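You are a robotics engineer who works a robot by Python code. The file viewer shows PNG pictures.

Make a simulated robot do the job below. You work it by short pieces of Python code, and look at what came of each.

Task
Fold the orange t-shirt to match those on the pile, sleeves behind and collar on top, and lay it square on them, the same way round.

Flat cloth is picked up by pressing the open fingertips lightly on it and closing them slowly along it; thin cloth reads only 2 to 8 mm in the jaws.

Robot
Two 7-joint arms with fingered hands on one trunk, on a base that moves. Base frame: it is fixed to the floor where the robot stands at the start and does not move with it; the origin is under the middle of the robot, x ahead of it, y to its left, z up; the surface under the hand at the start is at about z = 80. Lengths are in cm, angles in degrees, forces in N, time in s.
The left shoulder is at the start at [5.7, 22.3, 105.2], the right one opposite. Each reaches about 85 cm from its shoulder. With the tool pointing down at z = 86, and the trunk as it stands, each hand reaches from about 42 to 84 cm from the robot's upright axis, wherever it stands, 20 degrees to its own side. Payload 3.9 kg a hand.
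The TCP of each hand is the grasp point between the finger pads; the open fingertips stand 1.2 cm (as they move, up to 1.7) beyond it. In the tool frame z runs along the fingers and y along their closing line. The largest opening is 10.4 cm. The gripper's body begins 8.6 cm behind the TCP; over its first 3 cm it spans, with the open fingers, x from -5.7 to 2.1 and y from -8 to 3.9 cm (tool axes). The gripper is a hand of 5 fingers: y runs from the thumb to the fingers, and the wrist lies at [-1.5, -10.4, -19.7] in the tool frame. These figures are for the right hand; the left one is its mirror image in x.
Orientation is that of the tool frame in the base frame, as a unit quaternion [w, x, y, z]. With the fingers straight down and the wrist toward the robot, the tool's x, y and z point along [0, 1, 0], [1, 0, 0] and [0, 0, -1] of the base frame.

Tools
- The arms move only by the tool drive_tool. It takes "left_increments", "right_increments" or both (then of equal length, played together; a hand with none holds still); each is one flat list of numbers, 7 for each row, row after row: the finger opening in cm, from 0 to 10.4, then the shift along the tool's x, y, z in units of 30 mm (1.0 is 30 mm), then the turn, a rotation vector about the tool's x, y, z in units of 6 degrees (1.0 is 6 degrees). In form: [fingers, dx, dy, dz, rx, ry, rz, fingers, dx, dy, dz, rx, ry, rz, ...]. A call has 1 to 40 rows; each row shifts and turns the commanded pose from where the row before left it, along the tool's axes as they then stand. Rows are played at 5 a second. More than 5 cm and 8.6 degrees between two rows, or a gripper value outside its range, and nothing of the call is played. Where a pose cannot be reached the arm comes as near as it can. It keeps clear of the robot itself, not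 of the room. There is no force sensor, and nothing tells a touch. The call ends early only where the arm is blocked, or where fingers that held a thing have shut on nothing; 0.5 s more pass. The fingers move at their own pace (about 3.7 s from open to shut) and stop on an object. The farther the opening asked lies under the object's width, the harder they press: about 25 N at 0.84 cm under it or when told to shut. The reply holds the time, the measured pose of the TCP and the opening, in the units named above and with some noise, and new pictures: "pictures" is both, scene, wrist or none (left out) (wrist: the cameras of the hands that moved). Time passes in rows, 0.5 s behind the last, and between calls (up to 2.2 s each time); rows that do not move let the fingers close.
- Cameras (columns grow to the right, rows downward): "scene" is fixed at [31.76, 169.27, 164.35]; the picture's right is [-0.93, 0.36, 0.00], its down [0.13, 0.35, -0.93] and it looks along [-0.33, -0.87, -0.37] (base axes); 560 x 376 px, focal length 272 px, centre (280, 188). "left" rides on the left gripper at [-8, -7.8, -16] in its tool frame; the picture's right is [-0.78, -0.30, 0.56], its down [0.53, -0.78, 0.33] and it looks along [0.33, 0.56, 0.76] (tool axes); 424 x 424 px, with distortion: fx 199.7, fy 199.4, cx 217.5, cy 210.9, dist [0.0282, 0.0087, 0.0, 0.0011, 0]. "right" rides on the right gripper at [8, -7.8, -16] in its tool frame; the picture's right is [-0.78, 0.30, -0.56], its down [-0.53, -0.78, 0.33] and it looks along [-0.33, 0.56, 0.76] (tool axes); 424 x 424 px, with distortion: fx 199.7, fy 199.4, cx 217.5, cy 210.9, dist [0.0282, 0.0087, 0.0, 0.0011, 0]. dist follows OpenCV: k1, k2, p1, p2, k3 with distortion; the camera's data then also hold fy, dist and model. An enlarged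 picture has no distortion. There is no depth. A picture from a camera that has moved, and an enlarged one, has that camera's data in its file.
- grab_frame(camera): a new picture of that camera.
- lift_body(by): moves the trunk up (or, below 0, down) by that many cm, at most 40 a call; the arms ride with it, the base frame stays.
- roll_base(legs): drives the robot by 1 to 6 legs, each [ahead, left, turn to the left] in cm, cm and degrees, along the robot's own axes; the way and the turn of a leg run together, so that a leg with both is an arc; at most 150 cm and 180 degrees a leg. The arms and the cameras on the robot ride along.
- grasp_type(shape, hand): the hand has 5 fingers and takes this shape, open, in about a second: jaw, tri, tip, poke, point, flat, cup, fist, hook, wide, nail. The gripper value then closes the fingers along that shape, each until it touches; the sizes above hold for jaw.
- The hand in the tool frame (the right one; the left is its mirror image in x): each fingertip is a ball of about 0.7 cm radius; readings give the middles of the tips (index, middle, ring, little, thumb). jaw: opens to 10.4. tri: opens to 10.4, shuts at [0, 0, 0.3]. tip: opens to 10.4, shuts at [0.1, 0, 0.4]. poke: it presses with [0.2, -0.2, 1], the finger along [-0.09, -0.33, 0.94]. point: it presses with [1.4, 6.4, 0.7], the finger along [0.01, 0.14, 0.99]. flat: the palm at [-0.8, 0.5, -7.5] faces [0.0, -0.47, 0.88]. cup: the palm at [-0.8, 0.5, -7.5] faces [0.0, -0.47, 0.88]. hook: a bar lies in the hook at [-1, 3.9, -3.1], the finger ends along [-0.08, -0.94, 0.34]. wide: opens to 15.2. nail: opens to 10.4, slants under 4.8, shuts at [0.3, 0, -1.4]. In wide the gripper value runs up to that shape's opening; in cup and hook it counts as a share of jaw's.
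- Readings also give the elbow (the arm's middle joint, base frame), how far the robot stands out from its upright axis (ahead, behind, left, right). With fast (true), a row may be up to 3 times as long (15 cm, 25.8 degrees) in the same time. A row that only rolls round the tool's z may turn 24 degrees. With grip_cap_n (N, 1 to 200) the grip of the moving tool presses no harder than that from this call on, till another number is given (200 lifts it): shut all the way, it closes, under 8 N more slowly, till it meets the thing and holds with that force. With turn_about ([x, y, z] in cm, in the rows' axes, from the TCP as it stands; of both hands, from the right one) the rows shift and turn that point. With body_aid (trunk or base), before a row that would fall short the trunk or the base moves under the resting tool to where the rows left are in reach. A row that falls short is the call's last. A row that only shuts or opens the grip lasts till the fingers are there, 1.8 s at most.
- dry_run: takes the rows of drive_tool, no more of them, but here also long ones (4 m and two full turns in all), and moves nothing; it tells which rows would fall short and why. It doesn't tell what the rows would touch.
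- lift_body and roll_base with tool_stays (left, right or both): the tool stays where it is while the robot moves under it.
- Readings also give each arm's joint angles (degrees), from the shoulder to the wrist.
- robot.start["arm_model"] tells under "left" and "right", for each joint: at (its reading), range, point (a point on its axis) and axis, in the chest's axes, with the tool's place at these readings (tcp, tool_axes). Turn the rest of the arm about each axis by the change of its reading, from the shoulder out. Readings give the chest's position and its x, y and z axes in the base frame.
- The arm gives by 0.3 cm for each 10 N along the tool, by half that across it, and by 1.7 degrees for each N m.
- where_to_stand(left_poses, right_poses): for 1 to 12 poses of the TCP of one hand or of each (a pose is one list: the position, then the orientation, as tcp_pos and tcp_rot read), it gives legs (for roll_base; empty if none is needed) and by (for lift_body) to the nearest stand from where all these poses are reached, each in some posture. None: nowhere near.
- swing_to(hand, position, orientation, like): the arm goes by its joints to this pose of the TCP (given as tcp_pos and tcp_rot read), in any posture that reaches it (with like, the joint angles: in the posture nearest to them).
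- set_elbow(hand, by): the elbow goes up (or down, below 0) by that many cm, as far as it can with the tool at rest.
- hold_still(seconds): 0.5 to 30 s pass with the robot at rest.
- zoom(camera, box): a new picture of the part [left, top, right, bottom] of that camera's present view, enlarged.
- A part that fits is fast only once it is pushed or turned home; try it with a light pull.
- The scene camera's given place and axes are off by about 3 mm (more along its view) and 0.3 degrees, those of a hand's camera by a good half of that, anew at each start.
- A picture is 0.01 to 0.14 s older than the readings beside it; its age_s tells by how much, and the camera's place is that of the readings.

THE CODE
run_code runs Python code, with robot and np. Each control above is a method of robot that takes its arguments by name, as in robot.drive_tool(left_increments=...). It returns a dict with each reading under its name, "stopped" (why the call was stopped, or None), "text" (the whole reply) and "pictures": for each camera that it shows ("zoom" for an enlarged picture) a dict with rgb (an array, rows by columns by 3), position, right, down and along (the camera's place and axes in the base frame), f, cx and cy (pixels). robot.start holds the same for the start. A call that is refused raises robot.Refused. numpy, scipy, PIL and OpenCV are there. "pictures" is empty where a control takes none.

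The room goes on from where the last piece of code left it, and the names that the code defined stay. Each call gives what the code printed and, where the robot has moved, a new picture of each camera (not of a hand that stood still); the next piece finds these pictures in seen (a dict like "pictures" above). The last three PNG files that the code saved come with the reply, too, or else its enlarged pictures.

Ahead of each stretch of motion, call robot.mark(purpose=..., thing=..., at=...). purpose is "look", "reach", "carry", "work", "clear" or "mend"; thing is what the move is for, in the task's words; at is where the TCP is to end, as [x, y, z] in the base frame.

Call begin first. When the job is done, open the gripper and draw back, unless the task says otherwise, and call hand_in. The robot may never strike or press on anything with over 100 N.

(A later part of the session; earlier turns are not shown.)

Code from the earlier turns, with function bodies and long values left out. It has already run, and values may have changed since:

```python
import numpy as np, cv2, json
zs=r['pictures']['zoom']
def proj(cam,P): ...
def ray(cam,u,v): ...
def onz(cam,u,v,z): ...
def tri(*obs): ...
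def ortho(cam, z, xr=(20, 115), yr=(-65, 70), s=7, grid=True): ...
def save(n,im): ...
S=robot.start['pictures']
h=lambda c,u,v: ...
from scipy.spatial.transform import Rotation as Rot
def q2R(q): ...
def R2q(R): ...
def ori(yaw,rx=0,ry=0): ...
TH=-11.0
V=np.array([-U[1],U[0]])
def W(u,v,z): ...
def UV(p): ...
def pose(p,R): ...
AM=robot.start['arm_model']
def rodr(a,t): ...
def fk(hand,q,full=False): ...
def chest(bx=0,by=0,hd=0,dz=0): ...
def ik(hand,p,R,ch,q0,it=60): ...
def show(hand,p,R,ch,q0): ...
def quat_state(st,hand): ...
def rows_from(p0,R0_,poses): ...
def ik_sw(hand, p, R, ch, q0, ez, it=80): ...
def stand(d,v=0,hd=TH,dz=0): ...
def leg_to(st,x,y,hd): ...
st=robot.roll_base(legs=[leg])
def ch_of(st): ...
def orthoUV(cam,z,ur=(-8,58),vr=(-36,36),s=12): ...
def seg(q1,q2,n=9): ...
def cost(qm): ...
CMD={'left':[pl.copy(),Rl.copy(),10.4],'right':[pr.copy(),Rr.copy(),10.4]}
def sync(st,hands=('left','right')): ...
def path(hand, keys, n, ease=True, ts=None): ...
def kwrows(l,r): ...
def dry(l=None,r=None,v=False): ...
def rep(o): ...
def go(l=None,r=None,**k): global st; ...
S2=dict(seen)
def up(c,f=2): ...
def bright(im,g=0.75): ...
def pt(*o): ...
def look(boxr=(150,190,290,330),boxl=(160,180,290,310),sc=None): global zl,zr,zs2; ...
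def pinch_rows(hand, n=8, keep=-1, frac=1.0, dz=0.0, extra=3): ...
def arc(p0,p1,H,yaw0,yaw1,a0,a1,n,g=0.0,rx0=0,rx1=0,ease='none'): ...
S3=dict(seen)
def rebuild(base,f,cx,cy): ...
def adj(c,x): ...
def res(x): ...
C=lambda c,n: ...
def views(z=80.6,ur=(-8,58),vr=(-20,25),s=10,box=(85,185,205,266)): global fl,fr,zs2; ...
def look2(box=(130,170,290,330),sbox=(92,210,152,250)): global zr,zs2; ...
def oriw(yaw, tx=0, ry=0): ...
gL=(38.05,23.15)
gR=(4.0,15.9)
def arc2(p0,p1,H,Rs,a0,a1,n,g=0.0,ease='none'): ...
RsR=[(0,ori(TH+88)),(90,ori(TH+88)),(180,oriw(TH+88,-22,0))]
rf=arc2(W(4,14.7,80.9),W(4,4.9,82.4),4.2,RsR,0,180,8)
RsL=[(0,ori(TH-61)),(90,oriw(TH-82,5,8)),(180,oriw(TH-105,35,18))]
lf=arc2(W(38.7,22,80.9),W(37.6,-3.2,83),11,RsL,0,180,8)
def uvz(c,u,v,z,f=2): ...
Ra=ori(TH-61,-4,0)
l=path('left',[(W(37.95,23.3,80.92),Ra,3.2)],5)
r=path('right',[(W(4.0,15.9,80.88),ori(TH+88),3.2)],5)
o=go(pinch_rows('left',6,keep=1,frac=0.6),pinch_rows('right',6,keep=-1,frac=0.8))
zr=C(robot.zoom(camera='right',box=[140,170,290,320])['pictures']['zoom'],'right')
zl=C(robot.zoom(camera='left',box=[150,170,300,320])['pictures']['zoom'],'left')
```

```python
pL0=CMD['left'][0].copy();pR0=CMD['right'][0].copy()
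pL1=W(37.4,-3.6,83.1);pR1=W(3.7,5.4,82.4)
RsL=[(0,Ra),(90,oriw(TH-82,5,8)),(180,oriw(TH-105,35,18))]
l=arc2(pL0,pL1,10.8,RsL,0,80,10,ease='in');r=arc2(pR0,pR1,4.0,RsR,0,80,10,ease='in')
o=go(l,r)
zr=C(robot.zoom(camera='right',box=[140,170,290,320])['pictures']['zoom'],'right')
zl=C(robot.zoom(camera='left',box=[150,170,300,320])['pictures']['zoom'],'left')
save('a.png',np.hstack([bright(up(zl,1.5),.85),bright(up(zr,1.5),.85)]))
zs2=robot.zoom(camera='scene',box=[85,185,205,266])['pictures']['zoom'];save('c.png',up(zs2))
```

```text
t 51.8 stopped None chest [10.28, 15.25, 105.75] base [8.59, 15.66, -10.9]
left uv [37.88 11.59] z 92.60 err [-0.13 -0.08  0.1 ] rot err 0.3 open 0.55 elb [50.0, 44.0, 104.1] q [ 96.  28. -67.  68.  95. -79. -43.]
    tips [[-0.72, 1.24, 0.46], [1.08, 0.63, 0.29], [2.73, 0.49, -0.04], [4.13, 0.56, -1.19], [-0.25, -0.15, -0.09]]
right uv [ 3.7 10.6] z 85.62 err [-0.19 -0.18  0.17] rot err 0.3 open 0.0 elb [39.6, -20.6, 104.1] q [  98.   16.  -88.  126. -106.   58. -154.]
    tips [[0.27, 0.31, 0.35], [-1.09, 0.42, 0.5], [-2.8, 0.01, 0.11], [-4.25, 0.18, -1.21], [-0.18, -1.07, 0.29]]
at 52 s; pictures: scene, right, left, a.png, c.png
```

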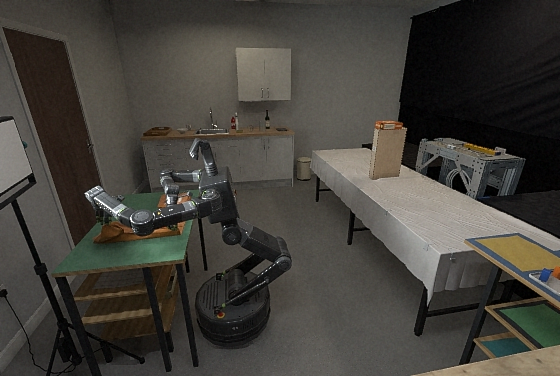

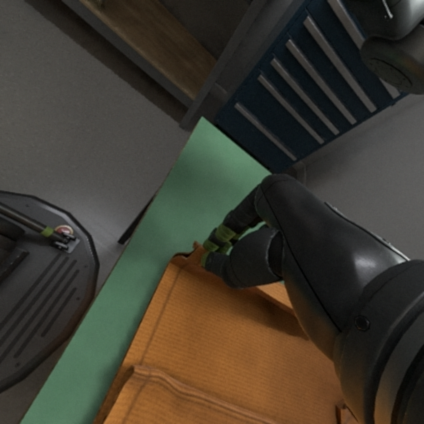

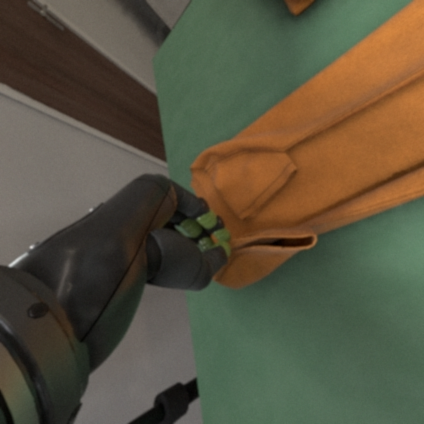

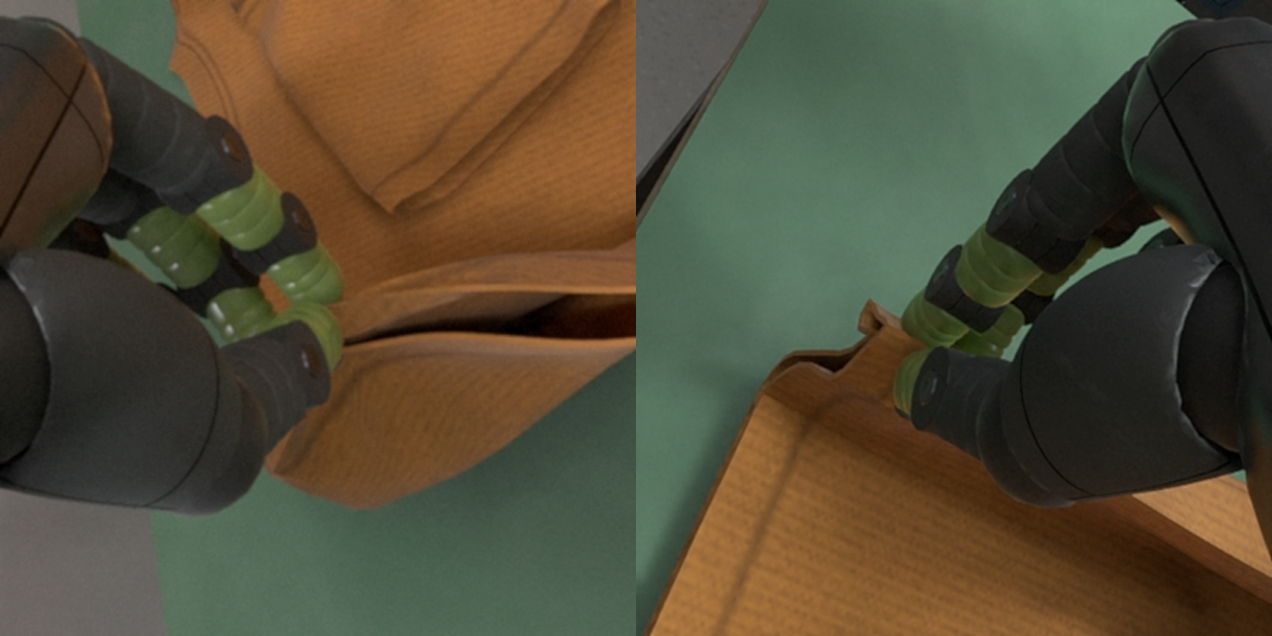

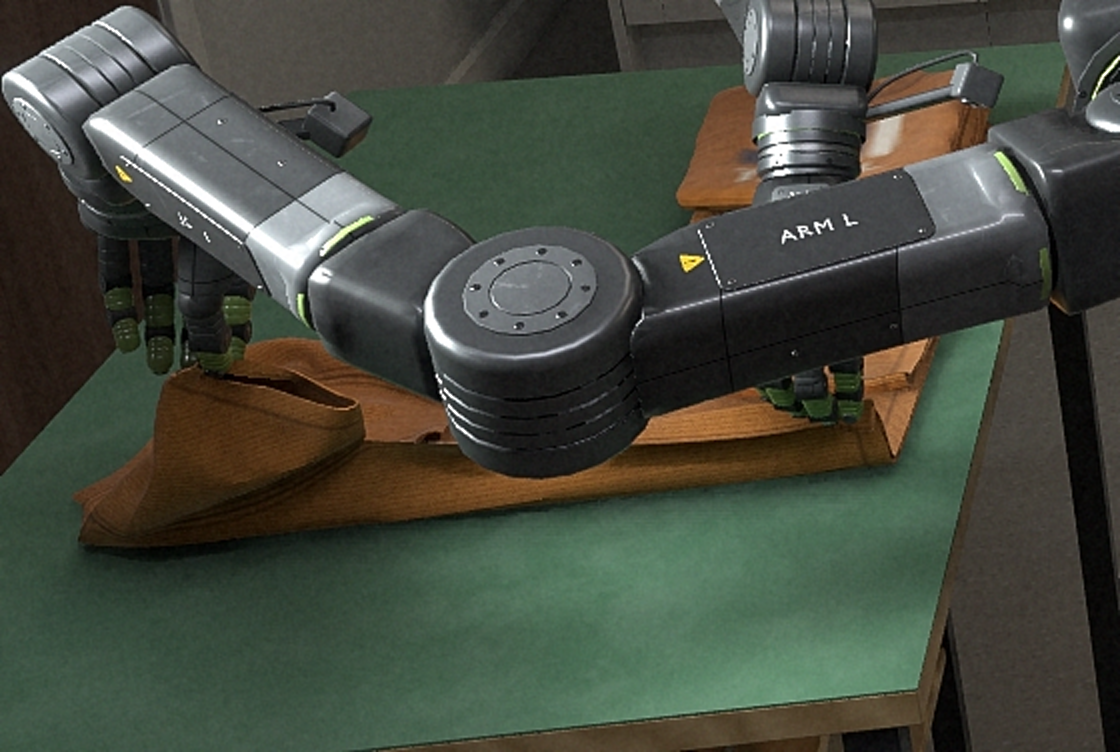

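```python
pL1=W(36.9,-4.3,83.1)
l=arc2(pL0,pL1,10.8,RsL,80,180,11,ease='out');r=arc2(pR0,pR1,4.0,RsR,80,180,11,ease='out')
o=go(l,r)
views(z=80.8,vr=(-18,22),s=11)
zl=C(robot.zoom(camera='left',box=[120,140,330,350])['pictures']['zoom'],'left');save('a.png',bright(up(zl),.85))
```

```text
t 55.6 stopped None chest [10.23, 15.1, 105.73] base [8.59, 15.66, -10.9]
left uv [36.79 -4.32] z 83.18 err [-0.11  0.    0.08] rot err 0.1 open 0.55 elb [49.4, 26.5, 103.9] q [ 97.  -3. -85.  55.  78. -80. -57.]
    tips [[-0.72, 1.24, 0.46], [1.08, 0.63, 0.29], [2.73, 0.49, -0.04], [4.13, 0.56, -1.19], [-0.25, -0.15, -0.09]]
right uv [3.58 5.27] z 82.52 err [-0.14 -0.1   0.12] rot err 0.3 open 0.0 elb [29.9, -32.01, 97.1] q [  82.   42.  -91.  138. -121.   33. -166.]
    tips [[0.27, 0.31, 0.35], [-1.09, 0.42, 0.5], [-2.8, 0.01, 0.11], [-4.25, 0.18, -1.21], [-0.25, -0.96, 0.37]]
at 56 s; pictures: scene, right, left, c.png, b.png, a.png
```

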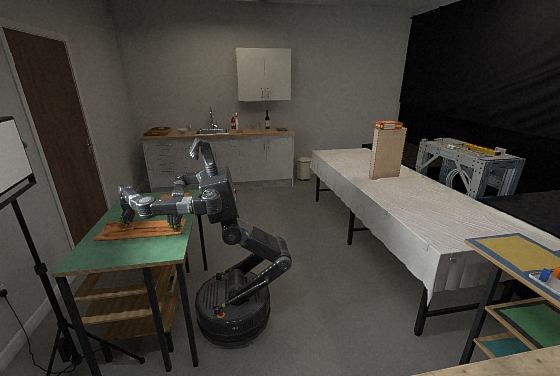

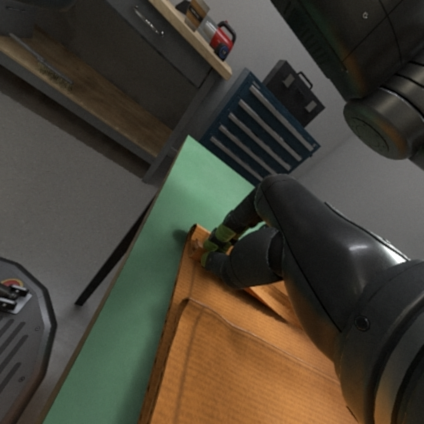

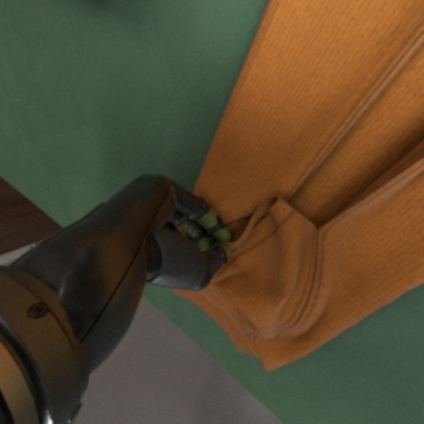

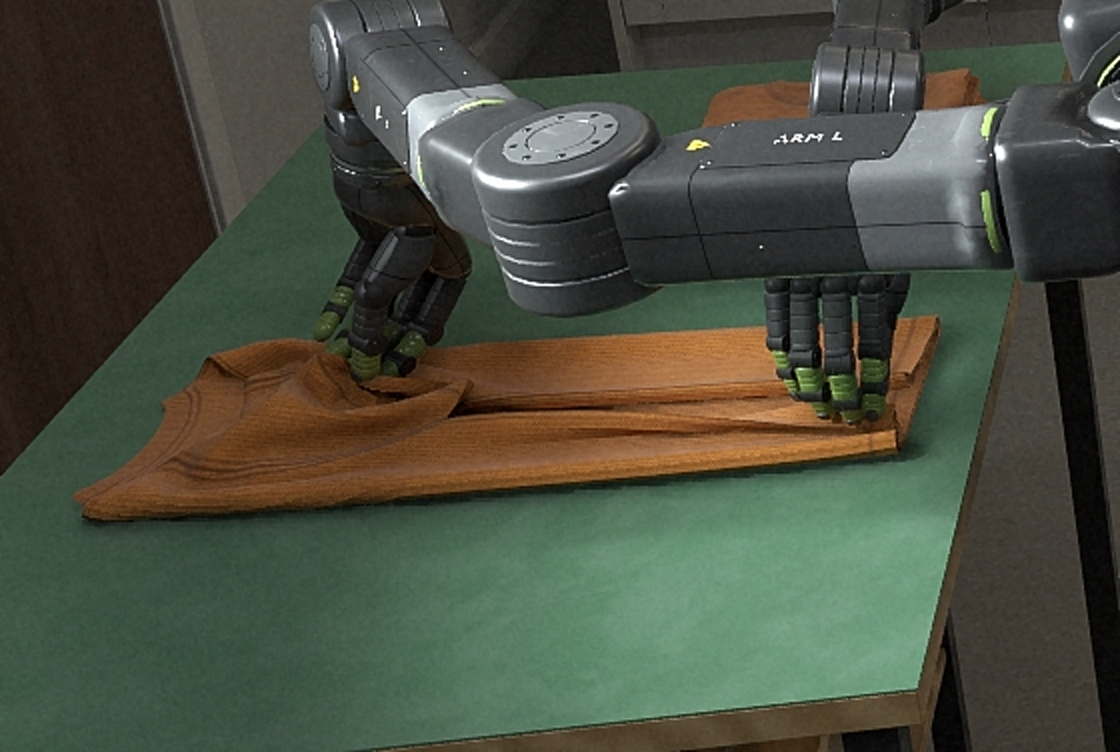

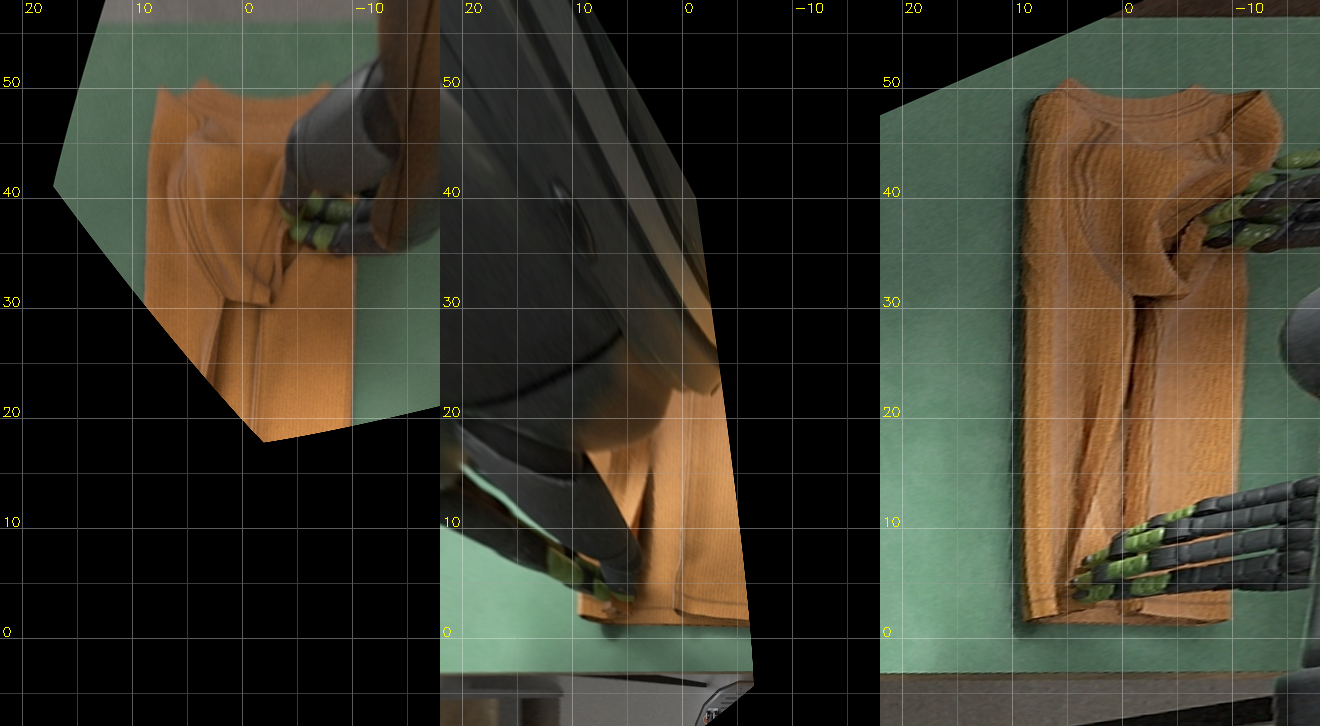

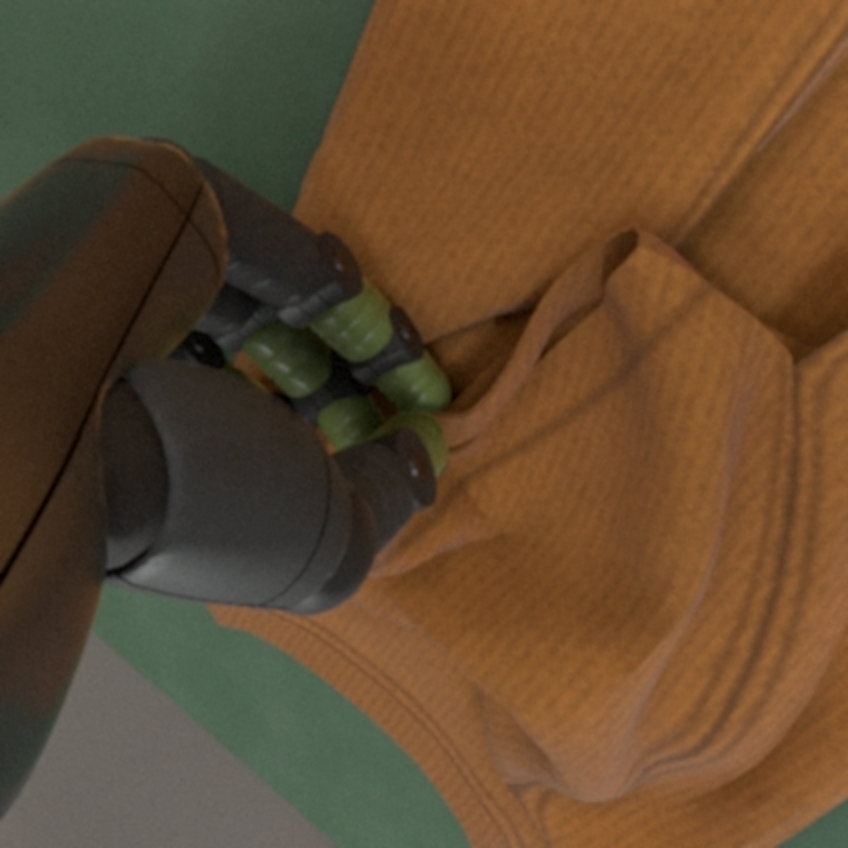

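```python
RL=CMD['left'][1];RR=CMD['right'][1]
pa=W(37.2,-5.7,83.1)
l=path('left',[(pa,RL,0),(pa-RL[:,1]*0.7,RL,2.2),(pa-RL[:,1]*1.0+np.r_[-V*1.2,0.6],RL,3.0),(W(35,-6,90),oriw(TH-90,20,12),3.2)],16,ease=False,ts=[.19,.44,.63,1])
r=path('right',[(W(3.7,5.2,82.4),RR,0),(W(3.7,3.9,82.3),oriw(TH+88,-15),2.2),(W(3.7,1.0,82.5),oriw(TH+88,-5),2.6),(W(4,0,89),ori(TH+75),3.2)],16,ease=False,ts=[.19,.44,.69,1])
o=dry(l,r)
if 'every row' in o['text']:
    robot.mark(purpose='clear',thing='left side of the orange t-shirt',at=[float(a) for a in W(35,-6,90)])
    o=go(l,r);views(z=80.8,vr=(-18,22),s=11)
```

```text
left_increments max step 1.5 cm 4.0 deg
right_increments max step 2.0 cm 2.8 deg
every row is in reach
t 59.2 stopped None chest [10.22, 15.12, 105.74] base [8.59, 15.66, -10.9]
left uv [34.95 -6.05] z 90.10 err [-0.06 -0.04  0.1 ] rot err 0.2 open 3.0 elb [49.8, 28.2, 108.0] q [104.  -0. -83.  56.  92. -78. -40.]
    tips [[-0.57, 2.29, 0.37], [1.08, 2.33, 0.47], [2.7, 2.35, -0.01], [4.34, 2.45, -1.25], [-0.04, -2.29, 0.24]]
right uv [ 3.83 -0.18] z 89.15 err [-0.21 -0.15  0.15] rot err 0.1 open 3.29 elb [32.2, -30.8, 109.9] q [ 110.   38.  -90.  142. -101.   56. -144.]
    tips [[0.58, 2.22, 0.39], [-1.11, 2.35, 0.39], [-2.83, 2.36, 0.14], [-4.31, 2.53, -1.2], [-0.12, -2.3, 0.33]]
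at 59 s; pictures: scene, right, left, c.png, b.png
```

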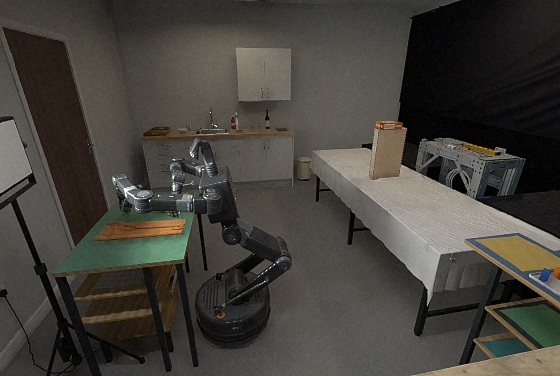

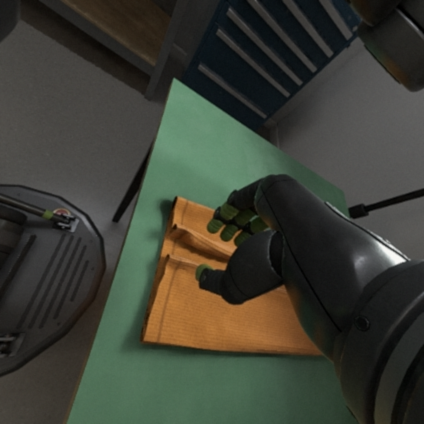

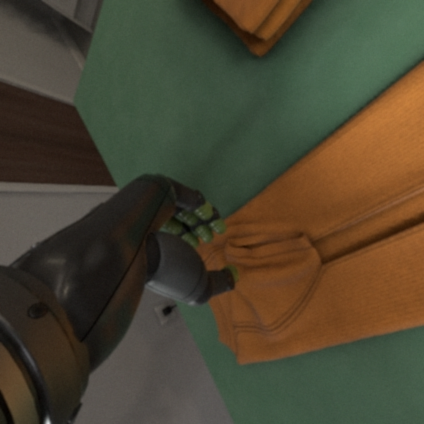

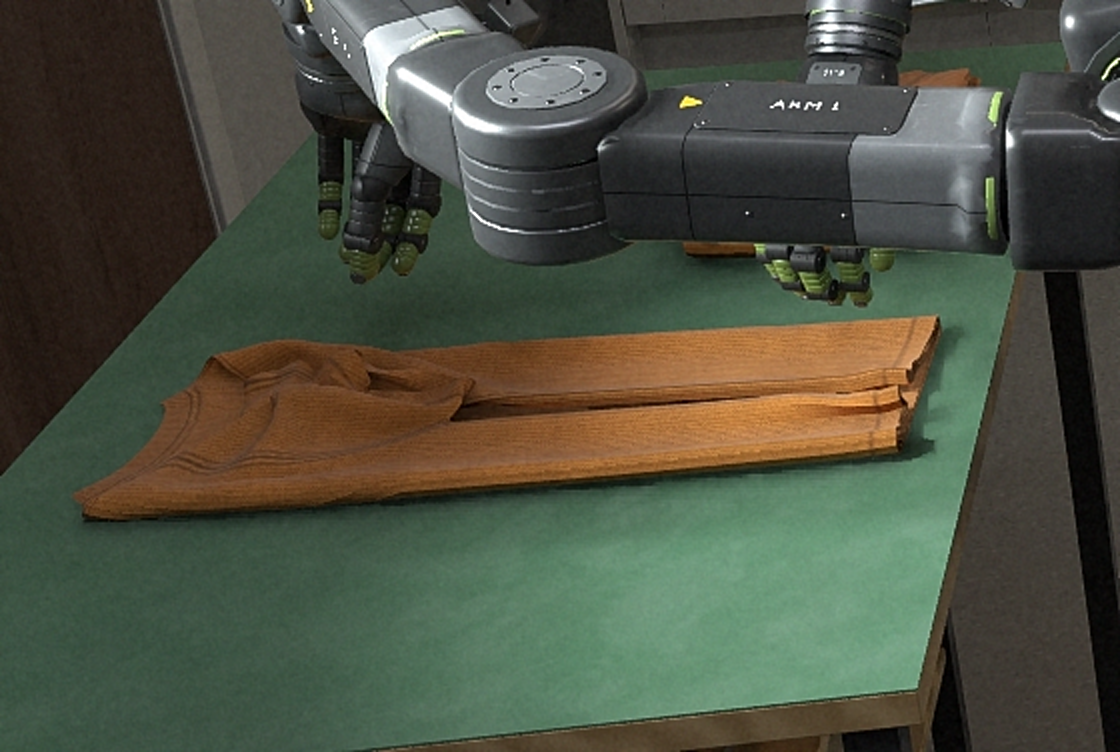

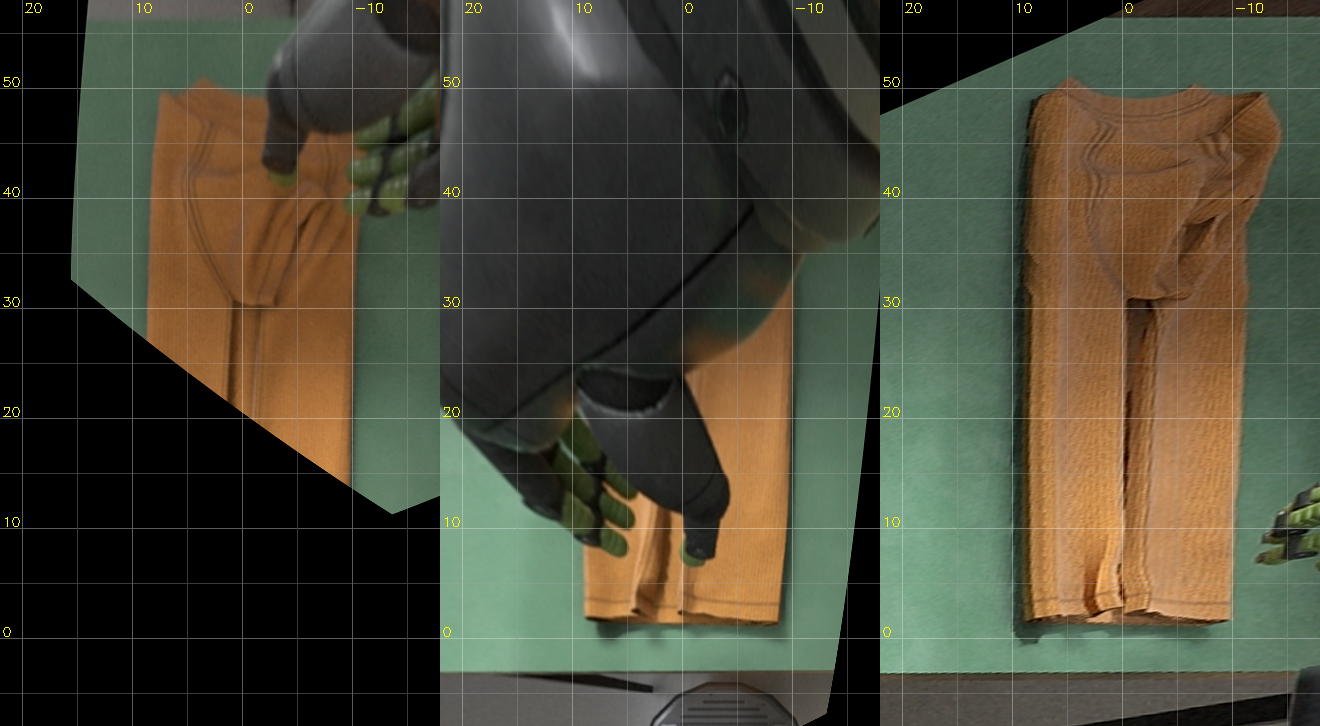

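```python
sc=C(S['scene'],'scene')
save('a.png',np.hstack([orthoUV(sc,0,ur=(-110,70),vr=(-190,40),s=3.2),orthoUV(C(zs,'scene'),80,ur=(-110,70),vr=(-110,40),s=3.2)]))
zr=C(robot.zoom(camera='right',box=[120,180,300,360])['pictures']['zoom'],'right');save('b.png',up(zr))
print('table corner',UV(onz(C(S2['left'],'left'),180,61,80)),UV(onz(C(S3['left'],'left'),167,39,80)))
zc=C(robot.zoom(camera='scene',box=[85,215,145,255])['pictures']['zoom'],'scene');save('c.png',bright(up(zc),.8))
```

```text
table corner [ -2.68 -63.64] [ -1.45 -80.51]
at 59 s; pictures: a.png, b.png, c.png
```

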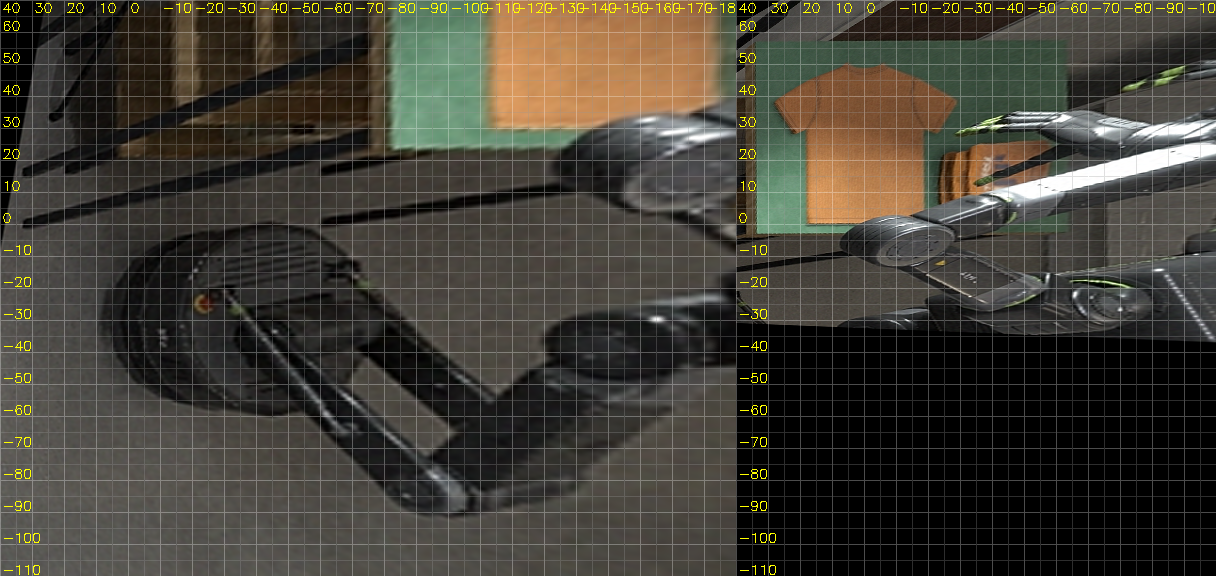

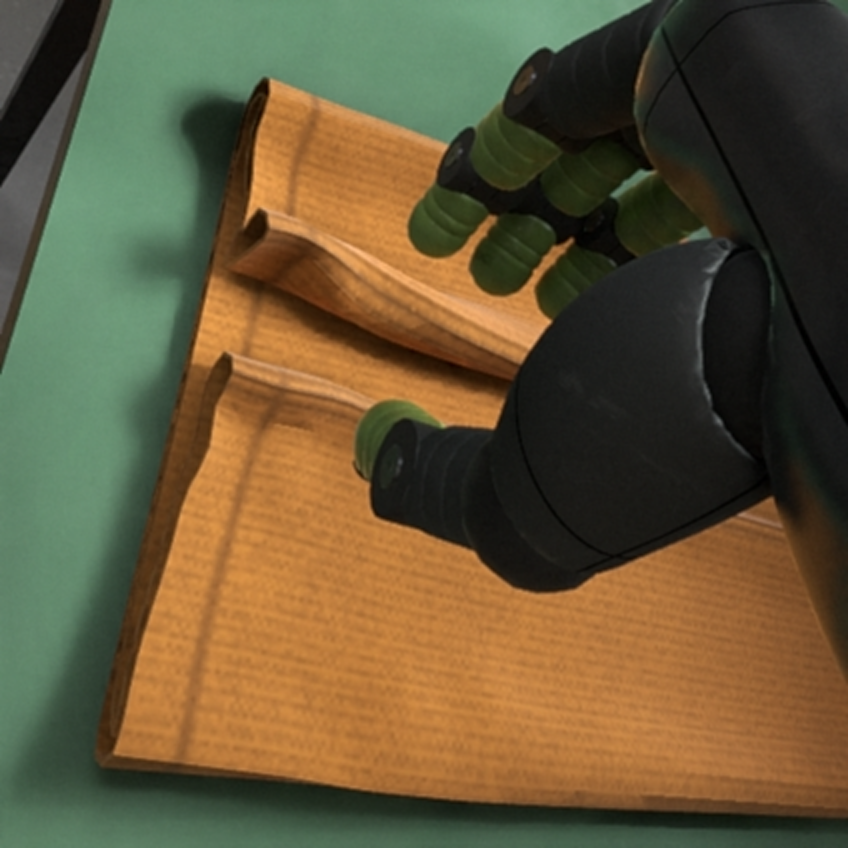

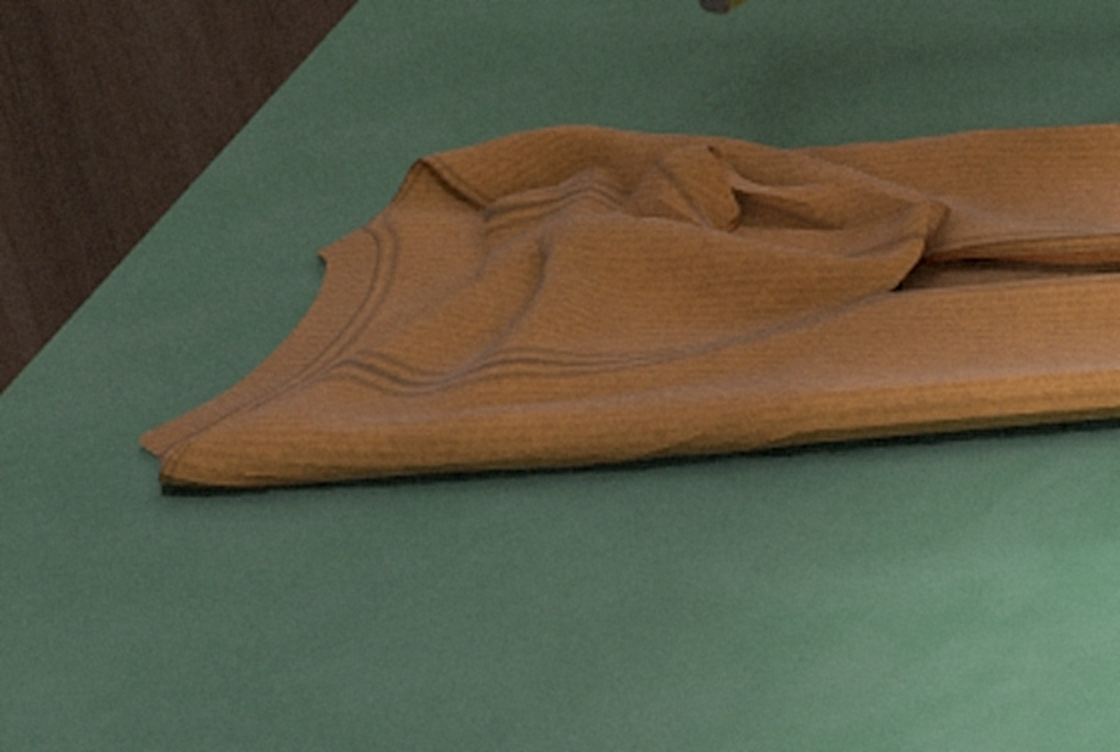

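```python
def hand_ori(hand,f,toe,tx,lean):
    # f: heading of the pair in the shirt frame; toe: inward turn; tx: tip about the pair's line (+ wrist leads); lean: outward
    s=1 if hand=='right' else -1
    Rb=ori(TH+f);ax=Rb[:,0]
    return Rot.from_rotvec(ax*np.radians(tx)).as_matrix()@ori(TH+f+s*toe,0,s*lean)
def cam_of(hand,p,R):
    s=1 if hand=='right' else -1
    return p+R@np.array([s*8.4,-8.5,-17])
print('cam gap',np.linalg.norm(cam_of('left',W(0,7,81),hand_ori('left',0,15,-12,10))-cam_of('right',W(0,-7,81),hand_ori('right',0,15,-12,10))))
def chestUV(u,v,hd,dz):
    p=W(u,v,0);return chest(p[0],p[1],TH+hd,dz)
def margin(hand,q):
    lo,hi=np.array(AM[hand]['range']).T;return np.minimum(q-lo,hi-q).min()
def ik2(hand,p,R,ch,q0,it=40):
    c,CR=ch;pt_=CR.T@(np.asarray(p)-c);Rt=CR.T@R
    lo,hi=np.array(AM[hand]['range']).T;q=np.clip(np.array(q0,float),lo,hi)
    for k in range(it):
        P,RR,pts,axs=fk(hand,q,True)
        e=np.r_[pt_-P,20*Rot.from_matrix(Rt@RR.T).as_rotvec()]
        J=np.vstack([np.cross(axs,P-pts).T,20*axs.T])
        Ji=J.T@np.linalg.inv(J@J.T+0.5*np.eye(6))
        g=np.maximum(0,25-(q-lo))-np.maximum(0,25-(hi-q))
        dq=np.degrees(Ji@e)+(np.eye(7)-Ji@J)@g*(0.6 if k<it-6 else 0)
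        dq*=min(1,15/(np.abs(dq).max()+1e-9));q=np.clip(q+dq,lo,hi)
    return q,np.linalg.norm(e),(CR@pts.T).T+c
import time;t0=time.time();res_=[]
for bu,bv in((-26,-30),(-27,-42),(-28,-54),(-29,-66),(-26,-78),(-18,-88),(-5,-92),(12,-90)):
  for hd in(25,40,55,70,90):
    if abs(np.degrees(np.arctan2(-33-bv,12-bu))-hd)>35:continue
    ch=chestUV(bu,bv,hd,19);m=[]
    for hand,uu,q in(('left',5.2,np.array([70,40,-50,100,50,-90,70.])),('right',19.2,np.array([75,30,-70,90,-120,90,-130.]))):
        for vv,zz,tx in((-45,109.5,0),(-28,103,20),(-22.5,88,40)):
            q,e,pts=ik2(hand,W(uu,vv,zz),hand_ori(hand,90,15,tx,10),ch,q,25)
            m.append(round(margin(hand,q)) if e<0.3 else -round(e))
    print(bu,bv,hd,m)
print(time.time()-t0)
```

```text
cam gap 8.12176571454603
-26 -30 25 [-19, -4, 20, -19, -9, -9]
-27 -42 25 [-5, 0, 20, -12, -8, -13]
-27 -42 40 [-12, 11, 24, -16, -6, -8]
-28 -54 25 [3, 13, 25, -10, -12, -15]
-28 -54 40 [3, 26, 26, -9, -7, -16]
-28 -54 55 [-6, 25, 35, -12, -5, -9]
-29 -66 25 [12, 21, 25, -11, -19, -22]
-29 -66 40 [22, 35, 34, -8, -16, -18]
-29 -66 55 [10, 36, 37, -7, -8, -16]
-29 -66 70 [-3, 17, 12, -9, -5, -16]
-26 -78 25 [10, 26, 25, -12, -24, -30]
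-26 -78 40 [22, 38, 41, -7, -16, -21]
-26 -78 55 [22, 45, 36, -5, -14, -18]
-26 -78 70 [15, 23, -3, -4, -8, -14]
-18 -88 40 [12, 45, 49, -5, -18, -26]
-18 -88 55 [21, 44, -1, -1, -14, -20]
-18 -88 70 [22, 33, -6, 3, -12, -16]
-18 -88 90 [12, -15, -15, 4, -4, -13]
-5 -92 40 [-2, 40, 43, 3, -24, -32]
-5 -92 55 [8, 40, 24, 15, -12, -19]
-5 -92 70 [21, 39, -4, 22, -6, -14]
-5 -92 90 [24, 13, -10, 22, 2, -11]
12 -90 55 [-7, 37, 31, 22, -20, -22]
12 -90 70 [1, 29, 24, 30, -1, -12]
12 -90 90 [17, 32, -5, 17, 23, -6]
1.0175397396087646
at 59 s; pictures: none, as the robot has not moved
```

```python
def evalstand(bu,bv,hd,dz,qR,toeL=15,toeR=15,txs=(0,20,35),verbose=False):
    ch=chestUV(bu,bv,hd,dz);m=[]
    for hand,uu,q,toe in(('left',5.2,np.array([70,40,-50,100,50,-90,70.]),toeL),('right',19.2,qR,toeR)):
        for (vv,zz),tx in zip(((-45,109.5),(-28,103),(-22.5,88)),txs):
            q,e,pts=ik2(hand,W(uu,vv,zz),hand_ori(hand,90,toe,tx,10),ch,q,25)
            m.append(round(margin(hand,q)) if e<0.3 else -round(e)-1)
            if verbose: print(hand,np.round(q),round(e,1),'elb',np.round(UV(pts[3])),round(pts[3][2]))
    return m
QF=np.array([70,40,-50,90,70,-80,0.]);QU=np.array([75,30,-70,90,-120,90,-130.])
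for nm,qR in(('flip',QF),('asis',QU)):
  out=[]
  for bu,bv in((-25,-42),(-26,-50),(-28,-58),(-28,-66),(-25,-76),(-17,-84),(-5,-88),(8,-86),(16,-85)):
    for hd in(25,40,55,70,90,105):
      if abs(np.degrees(np.arctan2(-33-bv,12-bu))-hd)>35:continue
      for dz in(5,12,19):
        m=evalstand(bu,bv,hd,dz,qR);out.append((min(m),bu,bv,hd,dz,m))
  out.sort(key=lambda a:-a[0]);print(nm)
  for a in out[:10]:print('  ',a)
```

```text
flip
   (18, 8, -86, 90, 5, [23, 28, 18, 18, 25, 27])
   (17, 16, -85, 90, 5, [17, 25, 28, 21, 28, 27])
   (10, 16, -85, 90, 12, [10, 28, 32, 14, 32, 25])
   (9, -26, -50, 25, 5, [13, 16, 12, 22, 23, 9])
   (6, -26, -50, 25, 12, [9, 11, 14, 24, 24, 6])
   (5, -26, -50, 40, 5, [5, 27, 25, 21, 23, 25])
   (5, -28, -58, 55, 5, [5, 31, 39, 21, 21, 24])
   (5, 8, -86, 90, 12, [16, 32, 5, 11, 27, 25])
   (3, -28, -66, 70, 5, [3, 18, 19, 29, 18, 23])
   (2, -25, -42, 25, 5, [2, 14, 7, 20, 24, 25])
asis
   (13, 16, -85, 90, 5, [17, 25, 28, 21, 28, 13])
   (8, 16, -85, 90, 12, [10, 28, 32, 14, 32, 8])
   (5, 8, -86, 90, 5, [23, 28, 18, 18, 25, 5])
   (1, 8, -86, 90, 12, [16, 32, 5, 11, 28, 1])
   (-3, 16, -85, 90, 19, [5, 30, 20, 10, 36, -3])
   (-4, 16, -85, 105, 5, [24, 25, -4, 11, 29, 27])
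   (-5, 16, -85, 105, 12, [21, 29, -5, 3, 33, 25])
   (-6, -25, -42, 40, 5, [-6, 23, 19, -5, -3, -5])
   (-6, -5, -88, 90, 12, [24, 21, -6, 18, 11, -6])
   (-6, 8, -86, 90, 19, [12, 35, -3, 7, 27, -6])
at 59 s; pictures: none, as the robot has not moved
```

```python
for nm,qR,opts in(('flip',QF,[(15,15,(0,20,35)),(15,15,(-15,15,35)),(20,10,(-15,15,35))]),('asis',QU,[(30,0,(-15,10,25)),(30,0,(-15,0,10)),(40,-10,(-15,10,25))])):
  for toeL,toeR,txs in opts:
    out=[]
    for bu,bv in((-24,-44),(-25,-49),(-27,-54),(-28,-60),(-27,-68)):
      for hd in(25,33,41,49,57):
        for dz in(0,5,10):
          m=evalstand(bu,bv,hd,dz,qR,toeL,toeR,txs);out.append((min(m),bu,bv,hd,dz,m))
    out.sort(key=lambda a:-a[0]);print(nm,toeL,toeR,txs)
    for a in out[:4]:print('  ',a)
```

```text
flip 15 15 (0, 20, 35)
   (13, -28, -60, 49, 0, [13, 32, 45, 19, 21, 20])
   (12, -27, -54, 33, 5, [15, 24, 24, 22, 23, 12])
   (12, -28, -60, 49, 5, [12, 37, 41, 22, 22, 22])
   (11, -27, -54, 33, 0, [13, 28, 24, 21, 21, 11])
flip 15 15 (-15, 15, 35)
   (7, -27, -54, 33, 0, [7, 27, 24, 24, 21, 11])
   (6, -27, -54, 33, 5, [6, 24, 24, 26, 23, 12])
   (6, -28, -60, 49, 0, [6, 31, 44, 25, 21, 19])
   (4, -25, -49, 25, 5, [4, 15, 9, 25, 23, 14])
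flip 20 10 (-15, 15, 35)
   (8, -27, -54, 33, 0, [8, 27, 23, 25, 22, 16])
   (8, -27, -54, 33, 5, [8, 22, 23, 28, 23, 16])
   (8, -28, -60, 49, 0, [8, 33, 46, 25, 21, 21])
   (6, -25, -49, 25, 5, [6, 13, 8, 26, 24, 17])
asis 30 0 (-15, 10, 25)
   (2, -25, -49, 41, 0, [3, 26, 18, 2, 7, 5])
   (0, -24, -44, 33, 0, [0, 21, 8, 0, 6, 4])
   (0, -25, -49, 33, 0, [7, 21, 11, 0, 3, 0])
   (-2, -24, -44, 25, 0, [4, 16, 2, -2, 1, -2])
asis 30 0 (-15, 0, 10)
   (2, -25, -49, 41, 0, [3, 26, 16, 2, 7, 4])
   (0, -24, -44, 33, 0, [0, 22, 8, 0, 5, 3])
   (0, -25, -49, 33, 0, [7, 21, 10, 0, 3, 0])
   (-1, -27, -54, 41, 0, [9, 28, 22, 1, 2, -1])
asis 40 -10 (-15, 10, 25)
   (9, -27, -54, 41, 0, [12, 28, 25, 9, 14, 10])
   (8, -25, -49, 33, 0, [10, 18, 10, 8, 14, 11])
   (8, -28, -60, 49, 0, [15, 38, 41, 12, 13, 8])
   (8, -28, -60, 57, 0, [10, 36, 44, 8, 17, 13])
at 59 s; pictures: none, as the robot has not moved
```

```python
for bu0,bu1 in((-35,-22),(-38,-23)):
  for nm,hand,q in(('left','left',np.array([70,50,-50,130,70,-90,50.])),('asis','right',np.array([80,30,-80,135,-130,95,-110.]))):
    s=1 if hand=='left' else -1
    print(nm,bu0,bu1)
    for bu,(u,v,z,tx) in((bu0,(3.2,6.7*s,81.9,-12)),(bu0,(9,6.7*s,95,-10)),(bu0,(19,6.7*s,101,-5)),(bu1,(19+bu1-bu0,6.7*s-.8,101,-5)),(bu1,(44,6.7*s-1.2,94,5)),(bu1,(49,6.7*s-1.4,84,12))):
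        q,e,pts=ik2(hand,W(u,v,z),hand_ori(hand,0,15,tx,10),chestUV(bu,0,0,0),q,30)
        print('   ',(u,z),np.round(q),'e %.1f'%e,'m',round(margin(hand,q)),'elb z',round(pts[3][2]))
```

```text
left -35 -22
    (3.2, 81.9) [ 58.  42. -66. 144.  22. -90.  71.] e 1.5 m 0 elb z 89
    (9, 95) [ 88.  40. -61. 134.  55. -91.  71.] e 0.0 m 10 elb z 101
    (19, 101) [ 96.  33. -59. 106.  66. -88.  54.] e 0.0 m 27 elb z 105
    (32, 101) [ 96.  32. -59. 106.  65. -88.  54.] e 0.0 m 27 elb z 105
    (44, 94) [ 95.  19. -63.  67.  68. -78.  33.] e 0.0 m 37 elb z 103
    (49, 84) [ 92.   6. -64.  34.  71. -70.  15.] e 0.0 m 29 elb z 102
asis -35 -22
    (3.2, 81.9) [  81.   45.  -89.  144. -156.   83.  -93.] e 1.5 m 0 elb z 97
    (9, 95) [ 100.   44.  -74.  134. -122.   82. -104.] e 0.0 m 10 elb z 106
    (19, 101) [ 106.   37.  -72.  106. -109.   79. -123.] e 0.0 m 36 elb z 109
    (32, 101) [ 105.   38.  -71.  106. -108.   79. -124.] e 0.0 m 36 elb z 109
    (44, 94) [ 100.   24.  -74.   69. -102.   72. -147.] e 0.0 m 25 elb z 106
    (49, 84) [  96.   11.  -79.   37.  -94.   66. -166.] e 0.0 m 6 elb z 103
left -38 -23
    (3.2, 81.9) [ 58.  41. -63. 141.  25. -86.  67.] e 0.0 m 3 elb z 89
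    (9, 95) [ 84.  38. -57. 128.  53. -90.  64.] e 0.0 m 16 elb z 99
    (19, 101) [ 94.  30. -56.  99.  63. -88.  48.] e 0.0 m 27 elb z 103
    (34, 101) [ 94.  29. -56.  99.  62. -88.  48.] e 0.0 m 27 elb z 103
    (44, 94) [ 93.  17. -59.  64.  65. -79.  30.] e 0.0 m 36 elb z 103
    (49, 84) [ 93.   2. -60.  25.  69. -69.   9.] e 0.0 m 23 elb z 102
asis -38 -23
    (3.2, 81.9) [  78.   46.  -84.  141. -153.   79.  -98.] e 0.0 m 3 elb z 97
    (9, 95) [  97.   43.  -72.  128. -122.   81. -109.] e 0.0 m 16 elb z 105
    (19, 101) [ 104.   34.  -70.   99. -110.   78. -128.] e 0.0 m 37 elb z 108
    (34, 101) [ 104.   35.  -70.   99. -109.   78. -129.] e 0.0 m 37 elb z 108
    (44, 94) [ 100.   23.  -74.   65. -102.   72. -149.] e 0.0 m 23 elb z 106
    (49, 84) [  96.    7.  -78.   29.  -93.   66. -170.] e 0.0 m 2 elb z 104
at 59 s; pictures: none, as the robot has not moved
```

```python
print('hem corners',uvz(zr,268,79,81.0),uvz(zr,100,765,80.4),uvz(zr,185,400,80.3))
TIPS=lambda hand,g:np.array([[0.6,.7+g/2,.38],[-1.1,.7+g/2,.41],[-2.8,.8+g/2,0],[-4.3,.9+g/2,-1.2],[0,-.7-g/2,.28]])*[(1 if hand=='right' else -1),1,1]
def tipinfo(hand,p,R,g):
    T=p+TIPS(hand,g)@R.T
    print(hand,[(tuple(np.round(UV(t),1)),round(t[2]-.7,2)) for t in T])
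RLh=hand_ori('left',0,15,-12,9);RRh=hand_ori('right',0,15,-12,9)
tipinfo('left',W(3.2,6.5,81.45),RLh,3.2);tipinfo('right',W(3.0,-6.4,81.45),RRh,3.2)
b=W(-39,0,0);leg=leg_to(st,b[0],b[1],TH);print(leg)
robot.mark(purpose='reach',thing='hem of the orange t-shirt',at=[float(a) for a in W(3.2,6.5,81.5)])
st=robot.roll_base(legs=[leg]);sync(st)
for hd in('left','right'):CMD[hd][0][2]-=0.12
rep(st)
def clear(l,r):
    m=[]
    for (p,R,_),(p2,R2,_) in zip(l,r):
        A=[(cam_of('left',p,R),2.5),(p+R@np.array([1.5,-10.4,-19.7]),5),(p+R@np.array([1.5,-4,-11]),4.5),(p+R@np.array([1,0,-2]),3.5)]
        B=[(cam_of('right',p2,R2),2.5),(p2+R2@np.array([-1.5,-10.4,-19.7]),5),(p2+R2@np.array([-1.5,-4,-11]),4.5),(p2+R2@np.array([-1,0,-2]),3.5)]
        m.append(min(np.linalg.norm(a-b)-ra-rb for a,ra in A for b,rb in B))
    print('least gap between hands %.1f at row %d'%(min(m),int(np.argmin(m))+1))
l=path('left',[(W(12,6,90),oriw(TH-50,0,0),3.2),(W(2.9,6.5,84.5),RLh,3.2)],16)
r=path('right',[(W(-2,-7,88.5),ori(TH+40,-5,5),3.2),(W(2.7,-6.4,84.5),RRh,3.2)],16)
clear(l,r);o=dry(l+[(W(3.2,6.5,81.2),RLh,3.2)],r+[(W(3,-6.4,81.2),RRh,3.2)])
```

```text
hem corners [1.8  8.71] [ 1.4  -8.91] [ 1.59 -0.86]
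left [((np.float64(5.3), np.float64(5.3)), np.float64(80.9)), ((np.float64(5.8), np.float64(6.9)), np.float64(80.7)), ((np.float64(6.3), np.float64(8.6)), np.float64(80.95)), ((np.float64(6.6), np.float64(10.1)), np.float64(81.99)), ((np.float64(1.1), np.float64(7.1)), np.float64(80.02))]
right [((np.float64(5.1), np.float64(-5.2)), np.float64(80.9)), ((np.float64(5.6), np.float64(-6.8)), np.float64(80.7)), ((np.float64(6.1), np.float64(-8.5)), np.float64(80.95)), ((np.float64(6.4), np.float64(-10.0)), np.float64(81.99)), ((np.float64(0.9), np.float64(-7.0)), np.float64(80.02))]
[-14.663931014567801, -0.6660222614709644, -0.09999999999999964]
t 61.2 stopped None chest [-4.04, 17.16, 105.74] base [-5.96, 18.12, -11.4]
left uv [20.54 -7.  ] z 90.05 err [0.   0.   0.12] rot err 0.0 open 3.0 elb [35.5, 30.1, 108.0] q [104.  -0. -83.  56.  92. -78. -40.]
    tips [[-0.57, 2.29, 0.37], [1.08, 2.33, 0.47], [2.7, 2.35, -0.01], [4.34, 2.45, -1.25], [-0.04, -2.29, 0.24]]
right uv [-10.54  -0.96] z 89.15 err [0.   0.   0.12] rot err 0.0 open 3.29 elb [17.7, -28.8, 109.9] q [ 110.   38.  -90.  142. -101.   56. -144.]
    tips [[0.58, 2.22, 0.39], [-1.11, 2.35, 0.39], [-2.83, 2.36, 0.14], [-4.31, 2.53, -1.2], [-0.12, -2.3, 0.33]]
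least gap between hands 1.4 at row 16
left_increments max step 3.3 cm 6.9 deg
right_increments max step 3.3 cm 5.0 deg
every row is in reach
at 61 s; pictures: scene, right, left
```

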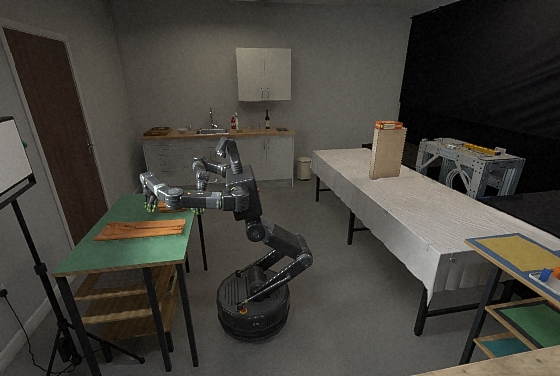

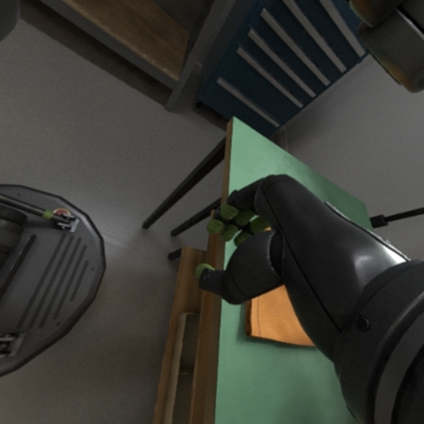

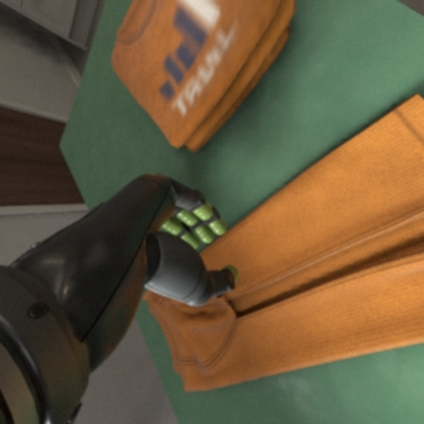

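```python
RLh=hand_ori('left',0,18,-11,9);RRh=hand_ori('right',0,18,-11,9)
l=path('left',[(W(12,6,90),oriw(TH-50,0,0),3.2),(W(2.9,6.3,84.0),RLh,3.2)],16)
r=path('right',[(W(-2,-7,88.5),ori(TH+40,-5,5),3.2),(W(2.7,-6.4,84.0),RRh,3.2)],16)
clear(l,r);o=go(l,r)
def both(boxl=(150,170,320,340),boxr=(120,170,290,340),g=.85):
    global zl,zr
    zr=C(robot.zoom(camera='right',box=list(boxr))['pictures']['zoom'],'right')
    zl=C(robot.zoom(camera='left',box=list(boxl))['pictures']['zoom'],'left')
    save('a.png',np.hstack([bright(up(zl,1.5),g),bright(up(zr,1.5),g)]))
both();views(z=80.6,ur=(-6,20),vr=(-14,14),s=16,box=(130,195,210,249))
```

```text
least gap between hands 2.2 at row 16
t 65.6 stopped None chest [-4.13, 17.27, 105.73] base [-5.96, 18.12, -11.4]
left uv [2.84 6.28] z 84.16 err [-0.06 -0.01  0.16] rot err 0.3 open 3.0 elb [31.3, 55.5, 99.1] q [ 84.  46. -83. 140.  35. -78.  79.]
    tips [[-0.57, 2.29, 0.37], [1.08, 2.33, 0.47], [2.7, 2.35, -0.01], [4.34, 2.45, -1.25], [-0.04, -2.29, 0.24]]
right uv [ 2.61 -6.47] z 84.13 err [-0.1  -0.05  0.13] rot err 0.2 open 3.29 elb [15.0, -31.5, 103.0] q [  95.   45.  -94.  140. -144.   74.  -94.]
    tips [[0.58, 2.22, 0.39], [-1.11, 2.35, 0.39], [-2.83, 2.36, 0.14], [-4.31, 2.53, -1.2], [-0.12, -2.3, 0.33]]
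at 66 s; pictures: scene, right, left, a.png, c.png, b.png
```

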